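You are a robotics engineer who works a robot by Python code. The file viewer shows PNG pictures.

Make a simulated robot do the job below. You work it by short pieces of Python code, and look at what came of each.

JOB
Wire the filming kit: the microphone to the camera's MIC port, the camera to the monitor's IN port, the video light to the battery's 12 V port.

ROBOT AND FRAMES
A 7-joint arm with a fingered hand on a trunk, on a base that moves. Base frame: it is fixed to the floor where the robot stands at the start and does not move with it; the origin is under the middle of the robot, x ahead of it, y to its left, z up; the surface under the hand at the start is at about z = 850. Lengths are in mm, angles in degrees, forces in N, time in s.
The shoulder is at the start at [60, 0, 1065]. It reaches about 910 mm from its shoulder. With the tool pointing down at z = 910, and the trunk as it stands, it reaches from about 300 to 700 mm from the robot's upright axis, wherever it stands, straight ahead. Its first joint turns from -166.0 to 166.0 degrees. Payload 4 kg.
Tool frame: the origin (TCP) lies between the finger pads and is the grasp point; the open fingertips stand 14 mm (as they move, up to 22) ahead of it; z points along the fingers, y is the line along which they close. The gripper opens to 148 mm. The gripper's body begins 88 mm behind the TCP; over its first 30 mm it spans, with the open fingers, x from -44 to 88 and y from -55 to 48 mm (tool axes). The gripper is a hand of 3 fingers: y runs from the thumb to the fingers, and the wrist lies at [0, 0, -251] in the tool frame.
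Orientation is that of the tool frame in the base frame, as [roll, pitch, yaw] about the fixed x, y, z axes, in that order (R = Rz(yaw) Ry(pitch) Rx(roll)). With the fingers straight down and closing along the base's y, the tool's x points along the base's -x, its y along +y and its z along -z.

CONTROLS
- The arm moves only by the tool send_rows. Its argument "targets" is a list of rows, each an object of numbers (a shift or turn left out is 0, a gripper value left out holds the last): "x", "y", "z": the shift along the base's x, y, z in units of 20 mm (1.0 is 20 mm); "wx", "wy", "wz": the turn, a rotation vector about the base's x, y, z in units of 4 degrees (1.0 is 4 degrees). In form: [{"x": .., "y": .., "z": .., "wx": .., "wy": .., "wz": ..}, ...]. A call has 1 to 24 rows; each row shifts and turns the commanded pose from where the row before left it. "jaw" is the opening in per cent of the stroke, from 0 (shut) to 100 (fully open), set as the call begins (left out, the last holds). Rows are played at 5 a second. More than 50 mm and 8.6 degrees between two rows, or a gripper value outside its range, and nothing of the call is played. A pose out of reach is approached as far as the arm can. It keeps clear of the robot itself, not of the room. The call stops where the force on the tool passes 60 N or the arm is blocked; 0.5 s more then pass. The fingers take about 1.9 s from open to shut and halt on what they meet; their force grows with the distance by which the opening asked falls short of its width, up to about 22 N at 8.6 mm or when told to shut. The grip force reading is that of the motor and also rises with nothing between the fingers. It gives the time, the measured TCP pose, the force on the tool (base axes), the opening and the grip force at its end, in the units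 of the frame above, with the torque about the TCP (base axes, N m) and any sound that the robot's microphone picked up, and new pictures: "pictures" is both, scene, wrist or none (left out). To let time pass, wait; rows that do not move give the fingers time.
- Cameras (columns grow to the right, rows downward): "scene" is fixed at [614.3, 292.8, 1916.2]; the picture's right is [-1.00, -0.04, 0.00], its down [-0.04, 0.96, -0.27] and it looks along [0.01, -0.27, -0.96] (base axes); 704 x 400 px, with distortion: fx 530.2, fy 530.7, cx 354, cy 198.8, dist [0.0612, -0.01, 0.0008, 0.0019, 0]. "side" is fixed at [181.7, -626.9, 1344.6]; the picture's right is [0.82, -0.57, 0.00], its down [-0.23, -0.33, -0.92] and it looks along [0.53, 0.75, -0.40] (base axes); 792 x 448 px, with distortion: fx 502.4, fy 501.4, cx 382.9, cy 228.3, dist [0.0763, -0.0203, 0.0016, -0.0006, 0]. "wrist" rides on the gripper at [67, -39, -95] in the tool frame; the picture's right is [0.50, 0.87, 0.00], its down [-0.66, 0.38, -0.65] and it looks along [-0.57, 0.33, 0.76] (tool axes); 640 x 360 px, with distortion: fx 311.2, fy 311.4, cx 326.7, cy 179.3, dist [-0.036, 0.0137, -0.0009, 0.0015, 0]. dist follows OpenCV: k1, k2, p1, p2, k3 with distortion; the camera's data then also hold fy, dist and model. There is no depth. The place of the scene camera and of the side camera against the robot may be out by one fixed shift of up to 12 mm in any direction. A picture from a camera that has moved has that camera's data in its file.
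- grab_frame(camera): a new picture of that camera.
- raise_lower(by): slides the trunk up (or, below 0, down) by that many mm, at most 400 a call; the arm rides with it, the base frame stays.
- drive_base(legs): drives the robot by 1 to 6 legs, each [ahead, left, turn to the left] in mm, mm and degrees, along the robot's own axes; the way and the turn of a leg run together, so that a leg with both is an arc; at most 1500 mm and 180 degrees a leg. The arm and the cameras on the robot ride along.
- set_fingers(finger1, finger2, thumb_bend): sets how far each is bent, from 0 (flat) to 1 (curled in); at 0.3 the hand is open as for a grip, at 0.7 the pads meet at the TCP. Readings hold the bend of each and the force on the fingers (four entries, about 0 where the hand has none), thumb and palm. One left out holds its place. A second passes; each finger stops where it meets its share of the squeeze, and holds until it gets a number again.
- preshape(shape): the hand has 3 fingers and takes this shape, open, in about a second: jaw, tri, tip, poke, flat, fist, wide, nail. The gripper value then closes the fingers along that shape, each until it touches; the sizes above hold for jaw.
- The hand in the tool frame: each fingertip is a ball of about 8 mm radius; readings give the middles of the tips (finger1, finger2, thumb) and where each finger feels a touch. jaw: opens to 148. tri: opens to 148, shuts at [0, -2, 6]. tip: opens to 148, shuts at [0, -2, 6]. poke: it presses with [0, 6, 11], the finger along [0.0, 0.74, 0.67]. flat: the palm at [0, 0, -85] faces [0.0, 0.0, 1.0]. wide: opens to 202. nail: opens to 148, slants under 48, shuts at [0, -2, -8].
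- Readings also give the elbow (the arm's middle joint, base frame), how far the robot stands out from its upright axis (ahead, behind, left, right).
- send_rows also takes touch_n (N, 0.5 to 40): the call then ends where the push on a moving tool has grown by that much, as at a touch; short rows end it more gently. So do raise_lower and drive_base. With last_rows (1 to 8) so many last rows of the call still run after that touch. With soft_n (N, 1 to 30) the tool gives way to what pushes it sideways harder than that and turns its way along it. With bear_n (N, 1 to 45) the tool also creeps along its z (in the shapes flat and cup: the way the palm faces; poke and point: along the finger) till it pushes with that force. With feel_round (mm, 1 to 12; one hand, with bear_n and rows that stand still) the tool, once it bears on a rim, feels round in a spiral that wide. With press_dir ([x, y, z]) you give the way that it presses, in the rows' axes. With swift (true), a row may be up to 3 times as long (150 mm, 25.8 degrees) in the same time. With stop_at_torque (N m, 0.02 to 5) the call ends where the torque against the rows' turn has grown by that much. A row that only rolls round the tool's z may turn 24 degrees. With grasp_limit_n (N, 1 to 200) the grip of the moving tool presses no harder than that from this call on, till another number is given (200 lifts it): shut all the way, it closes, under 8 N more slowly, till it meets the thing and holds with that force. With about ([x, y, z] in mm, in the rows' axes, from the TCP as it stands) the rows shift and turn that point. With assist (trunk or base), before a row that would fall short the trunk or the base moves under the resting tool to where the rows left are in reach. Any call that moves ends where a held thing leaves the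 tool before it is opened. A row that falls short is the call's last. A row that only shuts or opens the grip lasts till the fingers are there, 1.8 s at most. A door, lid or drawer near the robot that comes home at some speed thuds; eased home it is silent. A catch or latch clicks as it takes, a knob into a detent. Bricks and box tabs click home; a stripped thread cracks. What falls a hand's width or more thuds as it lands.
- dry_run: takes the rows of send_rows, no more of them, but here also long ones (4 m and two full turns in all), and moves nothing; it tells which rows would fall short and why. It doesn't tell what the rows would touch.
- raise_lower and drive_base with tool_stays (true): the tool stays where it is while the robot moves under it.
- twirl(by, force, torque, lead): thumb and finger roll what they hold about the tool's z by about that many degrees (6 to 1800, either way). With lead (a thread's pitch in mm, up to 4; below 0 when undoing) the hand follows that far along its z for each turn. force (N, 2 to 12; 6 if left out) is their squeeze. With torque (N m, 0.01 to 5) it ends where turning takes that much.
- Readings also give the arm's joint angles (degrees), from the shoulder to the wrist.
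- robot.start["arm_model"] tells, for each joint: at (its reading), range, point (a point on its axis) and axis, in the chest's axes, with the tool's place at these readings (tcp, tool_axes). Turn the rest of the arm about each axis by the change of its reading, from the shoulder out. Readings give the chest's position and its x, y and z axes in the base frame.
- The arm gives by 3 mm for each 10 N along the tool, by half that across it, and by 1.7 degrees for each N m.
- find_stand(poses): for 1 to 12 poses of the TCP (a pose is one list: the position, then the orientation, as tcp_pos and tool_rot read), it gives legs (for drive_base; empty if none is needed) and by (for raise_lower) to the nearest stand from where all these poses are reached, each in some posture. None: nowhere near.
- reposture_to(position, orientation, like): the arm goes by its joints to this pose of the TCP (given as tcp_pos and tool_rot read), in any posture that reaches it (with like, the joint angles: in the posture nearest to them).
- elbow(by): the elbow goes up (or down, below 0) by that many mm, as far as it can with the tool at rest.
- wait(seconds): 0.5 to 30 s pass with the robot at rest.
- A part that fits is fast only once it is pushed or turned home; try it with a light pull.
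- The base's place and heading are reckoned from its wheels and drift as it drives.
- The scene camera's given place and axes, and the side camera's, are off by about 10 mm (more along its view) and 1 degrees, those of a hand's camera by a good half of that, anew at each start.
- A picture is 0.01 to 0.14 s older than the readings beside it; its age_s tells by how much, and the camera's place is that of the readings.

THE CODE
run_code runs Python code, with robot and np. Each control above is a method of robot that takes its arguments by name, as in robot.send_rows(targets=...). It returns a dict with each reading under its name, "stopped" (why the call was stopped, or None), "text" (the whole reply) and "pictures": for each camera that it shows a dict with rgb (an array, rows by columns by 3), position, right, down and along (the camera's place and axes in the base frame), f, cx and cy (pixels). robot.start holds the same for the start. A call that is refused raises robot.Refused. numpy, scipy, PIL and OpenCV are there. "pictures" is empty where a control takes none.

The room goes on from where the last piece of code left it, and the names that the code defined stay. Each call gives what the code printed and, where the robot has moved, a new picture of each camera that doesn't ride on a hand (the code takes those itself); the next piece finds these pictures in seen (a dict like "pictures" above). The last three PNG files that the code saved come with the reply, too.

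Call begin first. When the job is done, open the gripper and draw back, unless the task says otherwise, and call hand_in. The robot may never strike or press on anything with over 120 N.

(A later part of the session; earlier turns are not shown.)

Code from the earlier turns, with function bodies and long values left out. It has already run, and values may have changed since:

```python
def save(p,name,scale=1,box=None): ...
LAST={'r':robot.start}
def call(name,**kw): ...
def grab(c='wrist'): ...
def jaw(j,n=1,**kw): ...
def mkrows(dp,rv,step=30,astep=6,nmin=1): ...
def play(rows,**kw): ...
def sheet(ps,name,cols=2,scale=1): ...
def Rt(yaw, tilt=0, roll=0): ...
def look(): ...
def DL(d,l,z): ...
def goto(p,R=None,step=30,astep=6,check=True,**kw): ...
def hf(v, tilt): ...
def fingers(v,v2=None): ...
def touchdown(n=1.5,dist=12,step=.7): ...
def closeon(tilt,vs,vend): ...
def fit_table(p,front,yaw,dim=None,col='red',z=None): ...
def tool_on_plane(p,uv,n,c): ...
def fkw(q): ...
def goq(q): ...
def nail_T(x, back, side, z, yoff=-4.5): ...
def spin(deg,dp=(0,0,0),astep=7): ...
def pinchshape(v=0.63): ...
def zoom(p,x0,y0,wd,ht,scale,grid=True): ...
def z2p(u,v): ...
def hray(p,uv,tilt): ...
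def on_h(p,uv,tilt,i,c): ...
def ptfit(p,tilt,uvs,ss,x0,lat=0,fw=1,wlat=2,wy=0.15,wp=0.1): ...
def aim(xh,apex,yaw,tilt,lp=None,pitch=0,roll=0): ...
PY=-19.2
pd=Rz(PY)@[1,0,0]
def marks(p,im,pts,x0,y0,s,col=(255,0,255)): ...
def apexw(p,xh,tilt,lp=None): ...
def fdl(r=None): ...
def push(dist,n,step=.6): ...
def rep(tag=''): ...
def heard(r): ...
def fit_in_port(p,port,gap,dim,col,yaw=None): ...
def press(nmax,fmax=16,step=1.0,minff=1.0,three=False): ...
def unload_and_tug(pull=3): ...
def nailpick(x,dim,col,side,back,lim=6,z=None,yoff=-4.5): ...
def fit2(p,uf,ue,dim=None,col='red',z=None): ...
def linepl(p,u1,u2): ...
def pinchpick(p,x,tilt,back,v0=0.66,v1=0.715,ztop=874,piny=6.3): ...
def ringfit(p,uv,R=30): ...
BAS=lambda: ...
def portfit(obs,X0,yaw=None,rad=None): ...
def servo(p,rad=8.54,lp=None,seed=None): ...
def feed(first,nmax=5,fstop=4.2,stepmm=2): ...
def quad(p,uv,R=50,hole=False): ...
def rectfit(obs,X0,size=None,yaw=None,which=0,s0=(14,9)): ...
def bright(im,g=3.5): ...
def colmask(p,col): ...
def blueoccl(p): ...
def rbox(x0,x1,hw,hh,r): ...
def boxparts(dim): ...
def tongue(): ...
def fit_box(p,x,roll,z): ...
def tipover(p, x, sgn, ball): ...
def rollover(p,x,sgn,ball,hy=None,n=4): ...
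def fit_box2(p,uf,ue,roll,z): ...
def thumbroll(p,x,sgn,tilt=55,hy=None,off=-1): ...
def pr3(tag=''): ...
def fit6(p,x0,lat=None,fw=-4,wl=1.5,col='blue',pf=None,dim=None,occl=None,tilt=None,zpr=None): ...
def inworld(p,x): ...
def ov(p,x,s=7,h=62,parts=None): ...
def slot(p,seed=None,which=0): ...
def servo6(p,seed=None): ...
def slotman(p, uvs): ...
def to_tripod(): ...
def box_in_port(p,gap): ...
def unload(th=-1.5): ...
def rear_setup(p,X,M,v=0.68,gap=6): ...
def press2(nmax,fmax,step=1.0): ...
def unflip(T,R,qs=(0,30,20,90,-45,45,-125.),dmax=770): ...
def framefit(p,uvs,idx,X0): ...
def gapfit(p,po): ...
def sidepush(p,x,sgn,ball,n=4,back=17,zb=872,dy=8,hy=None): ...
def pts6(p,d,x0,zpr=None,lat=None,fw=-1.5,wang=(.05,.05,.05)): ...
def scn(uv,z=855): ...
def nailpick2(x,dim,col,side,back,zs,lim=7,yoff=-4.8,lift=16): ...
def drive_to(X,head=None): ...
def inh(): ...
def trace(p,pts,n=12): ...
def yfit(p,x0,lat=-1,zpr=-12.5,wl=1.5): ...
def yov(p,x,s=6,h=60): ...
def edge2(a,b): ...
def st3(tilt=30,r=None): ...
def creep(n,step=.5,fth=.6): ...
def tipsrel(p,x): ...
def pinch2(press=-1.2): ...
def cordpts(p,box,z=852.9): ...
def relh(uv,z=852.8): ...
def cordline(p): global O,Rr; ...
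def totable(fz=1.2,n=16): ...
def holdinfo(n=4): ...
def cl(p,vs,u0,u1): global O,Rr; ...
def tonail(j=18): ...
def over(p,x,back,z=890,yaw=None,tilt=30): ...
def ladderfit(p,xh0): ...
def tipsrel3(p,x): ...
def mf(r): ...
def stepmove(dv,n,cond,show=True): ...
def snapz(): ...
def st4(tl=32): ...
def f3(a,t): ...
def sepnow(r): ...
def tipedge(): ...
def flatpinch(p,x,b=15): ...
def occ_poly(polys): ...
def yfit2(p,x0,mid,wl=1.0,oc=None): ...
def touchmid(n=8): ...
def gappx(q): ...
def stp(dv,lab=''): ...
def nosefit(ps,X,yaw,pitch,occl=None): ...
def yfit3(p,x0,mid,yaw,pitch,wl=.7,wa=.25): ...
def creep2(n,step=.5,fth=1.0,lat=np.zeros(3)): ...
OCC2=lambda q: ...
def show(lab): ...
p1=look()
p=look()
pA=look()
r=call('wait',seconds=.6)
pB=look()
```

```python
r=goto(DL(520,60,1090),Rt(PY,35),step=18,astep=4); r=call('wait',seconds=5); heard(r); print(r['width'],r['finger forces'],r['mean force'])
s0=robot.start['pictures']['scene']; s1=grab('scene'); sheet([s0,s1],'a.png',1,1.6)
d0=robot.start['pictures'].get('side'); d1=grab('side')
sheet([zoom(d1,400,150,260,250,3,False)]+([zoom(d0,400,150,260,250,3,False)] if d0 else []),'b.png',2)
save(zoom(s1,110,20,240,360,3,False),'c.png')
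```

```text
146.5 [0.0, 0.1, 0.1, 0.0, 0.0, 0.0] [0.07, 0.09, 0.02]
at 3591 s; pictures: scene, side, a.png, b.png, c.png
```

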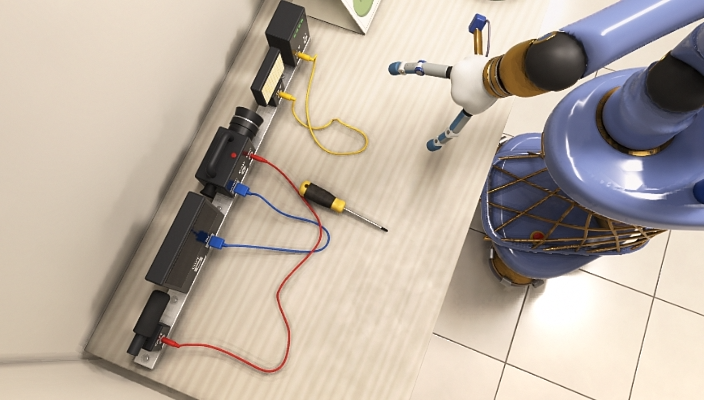

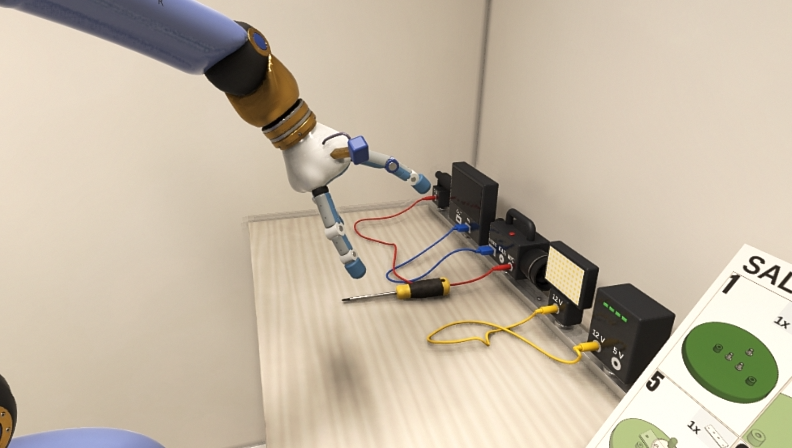

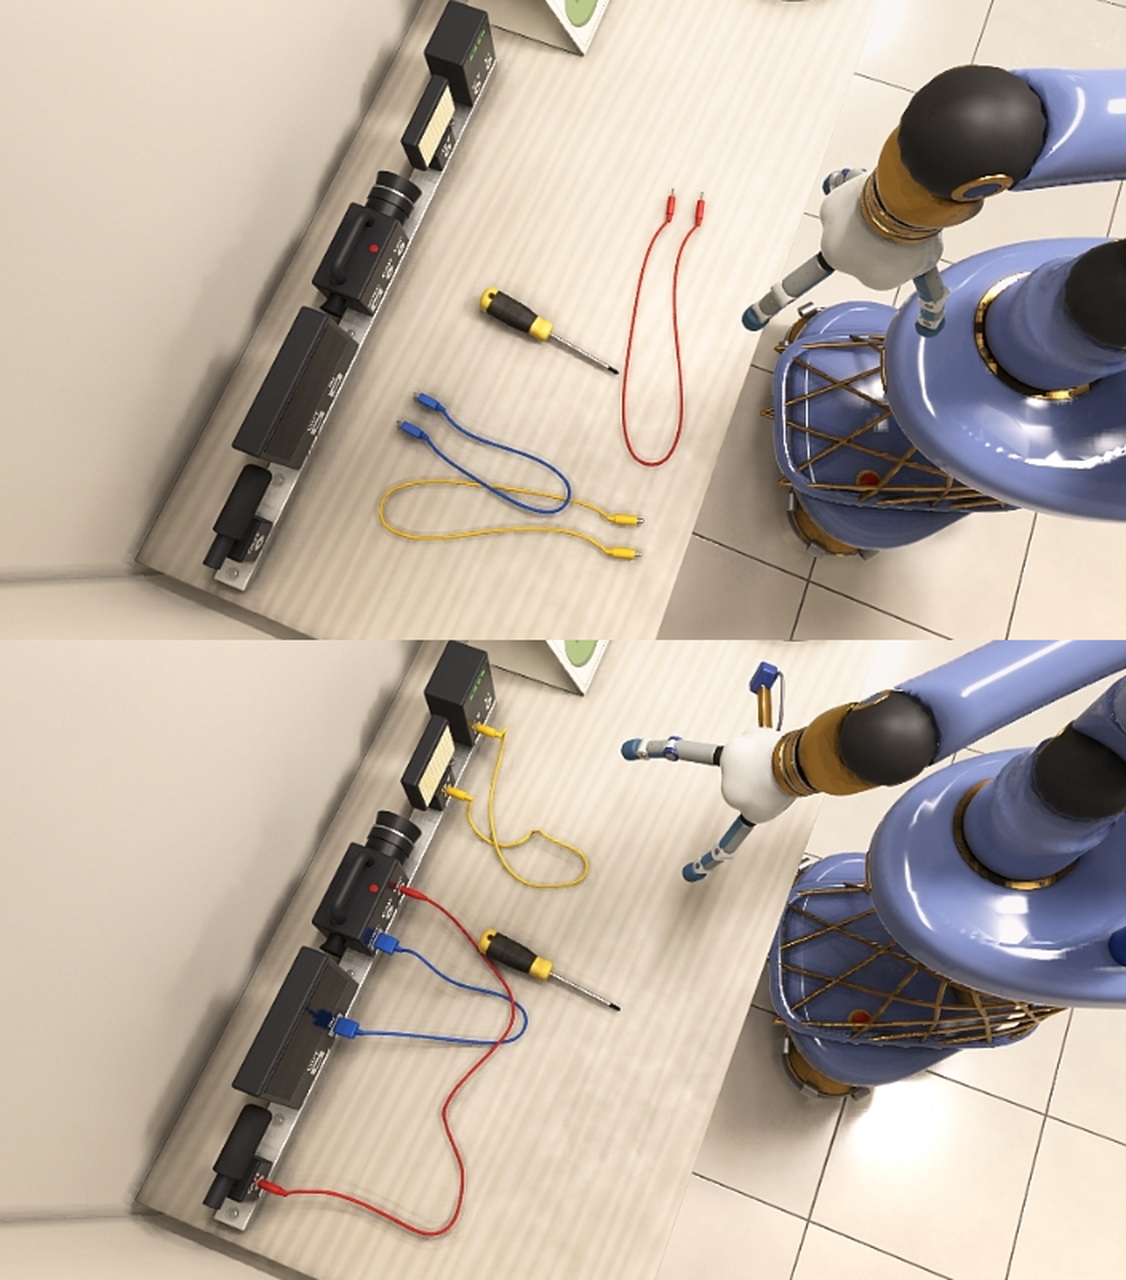

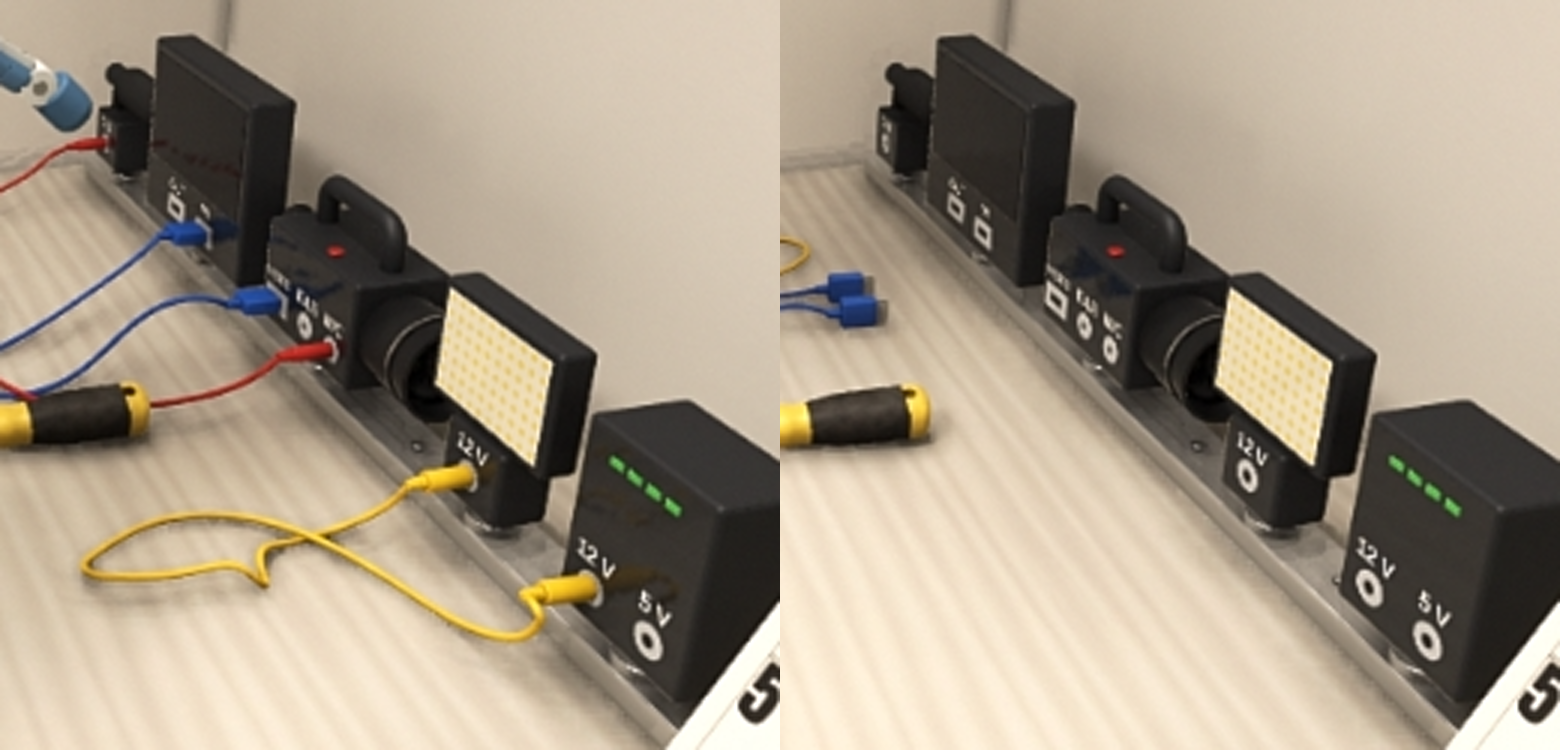

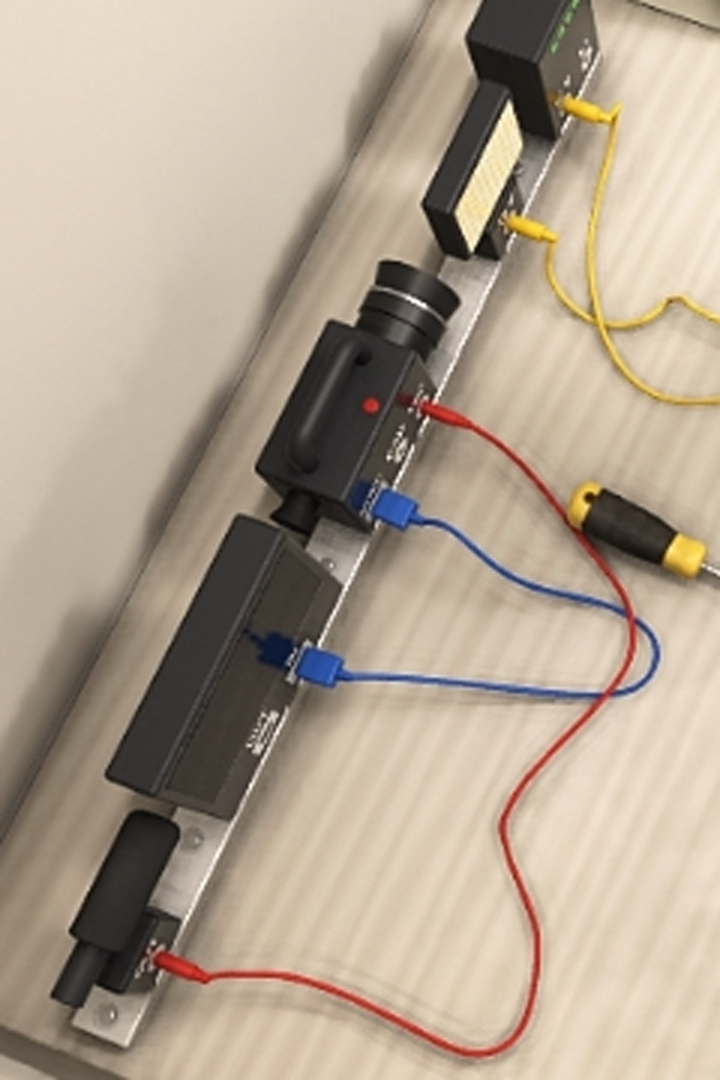

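Request:
hand_in()

```text
Handed in.
```

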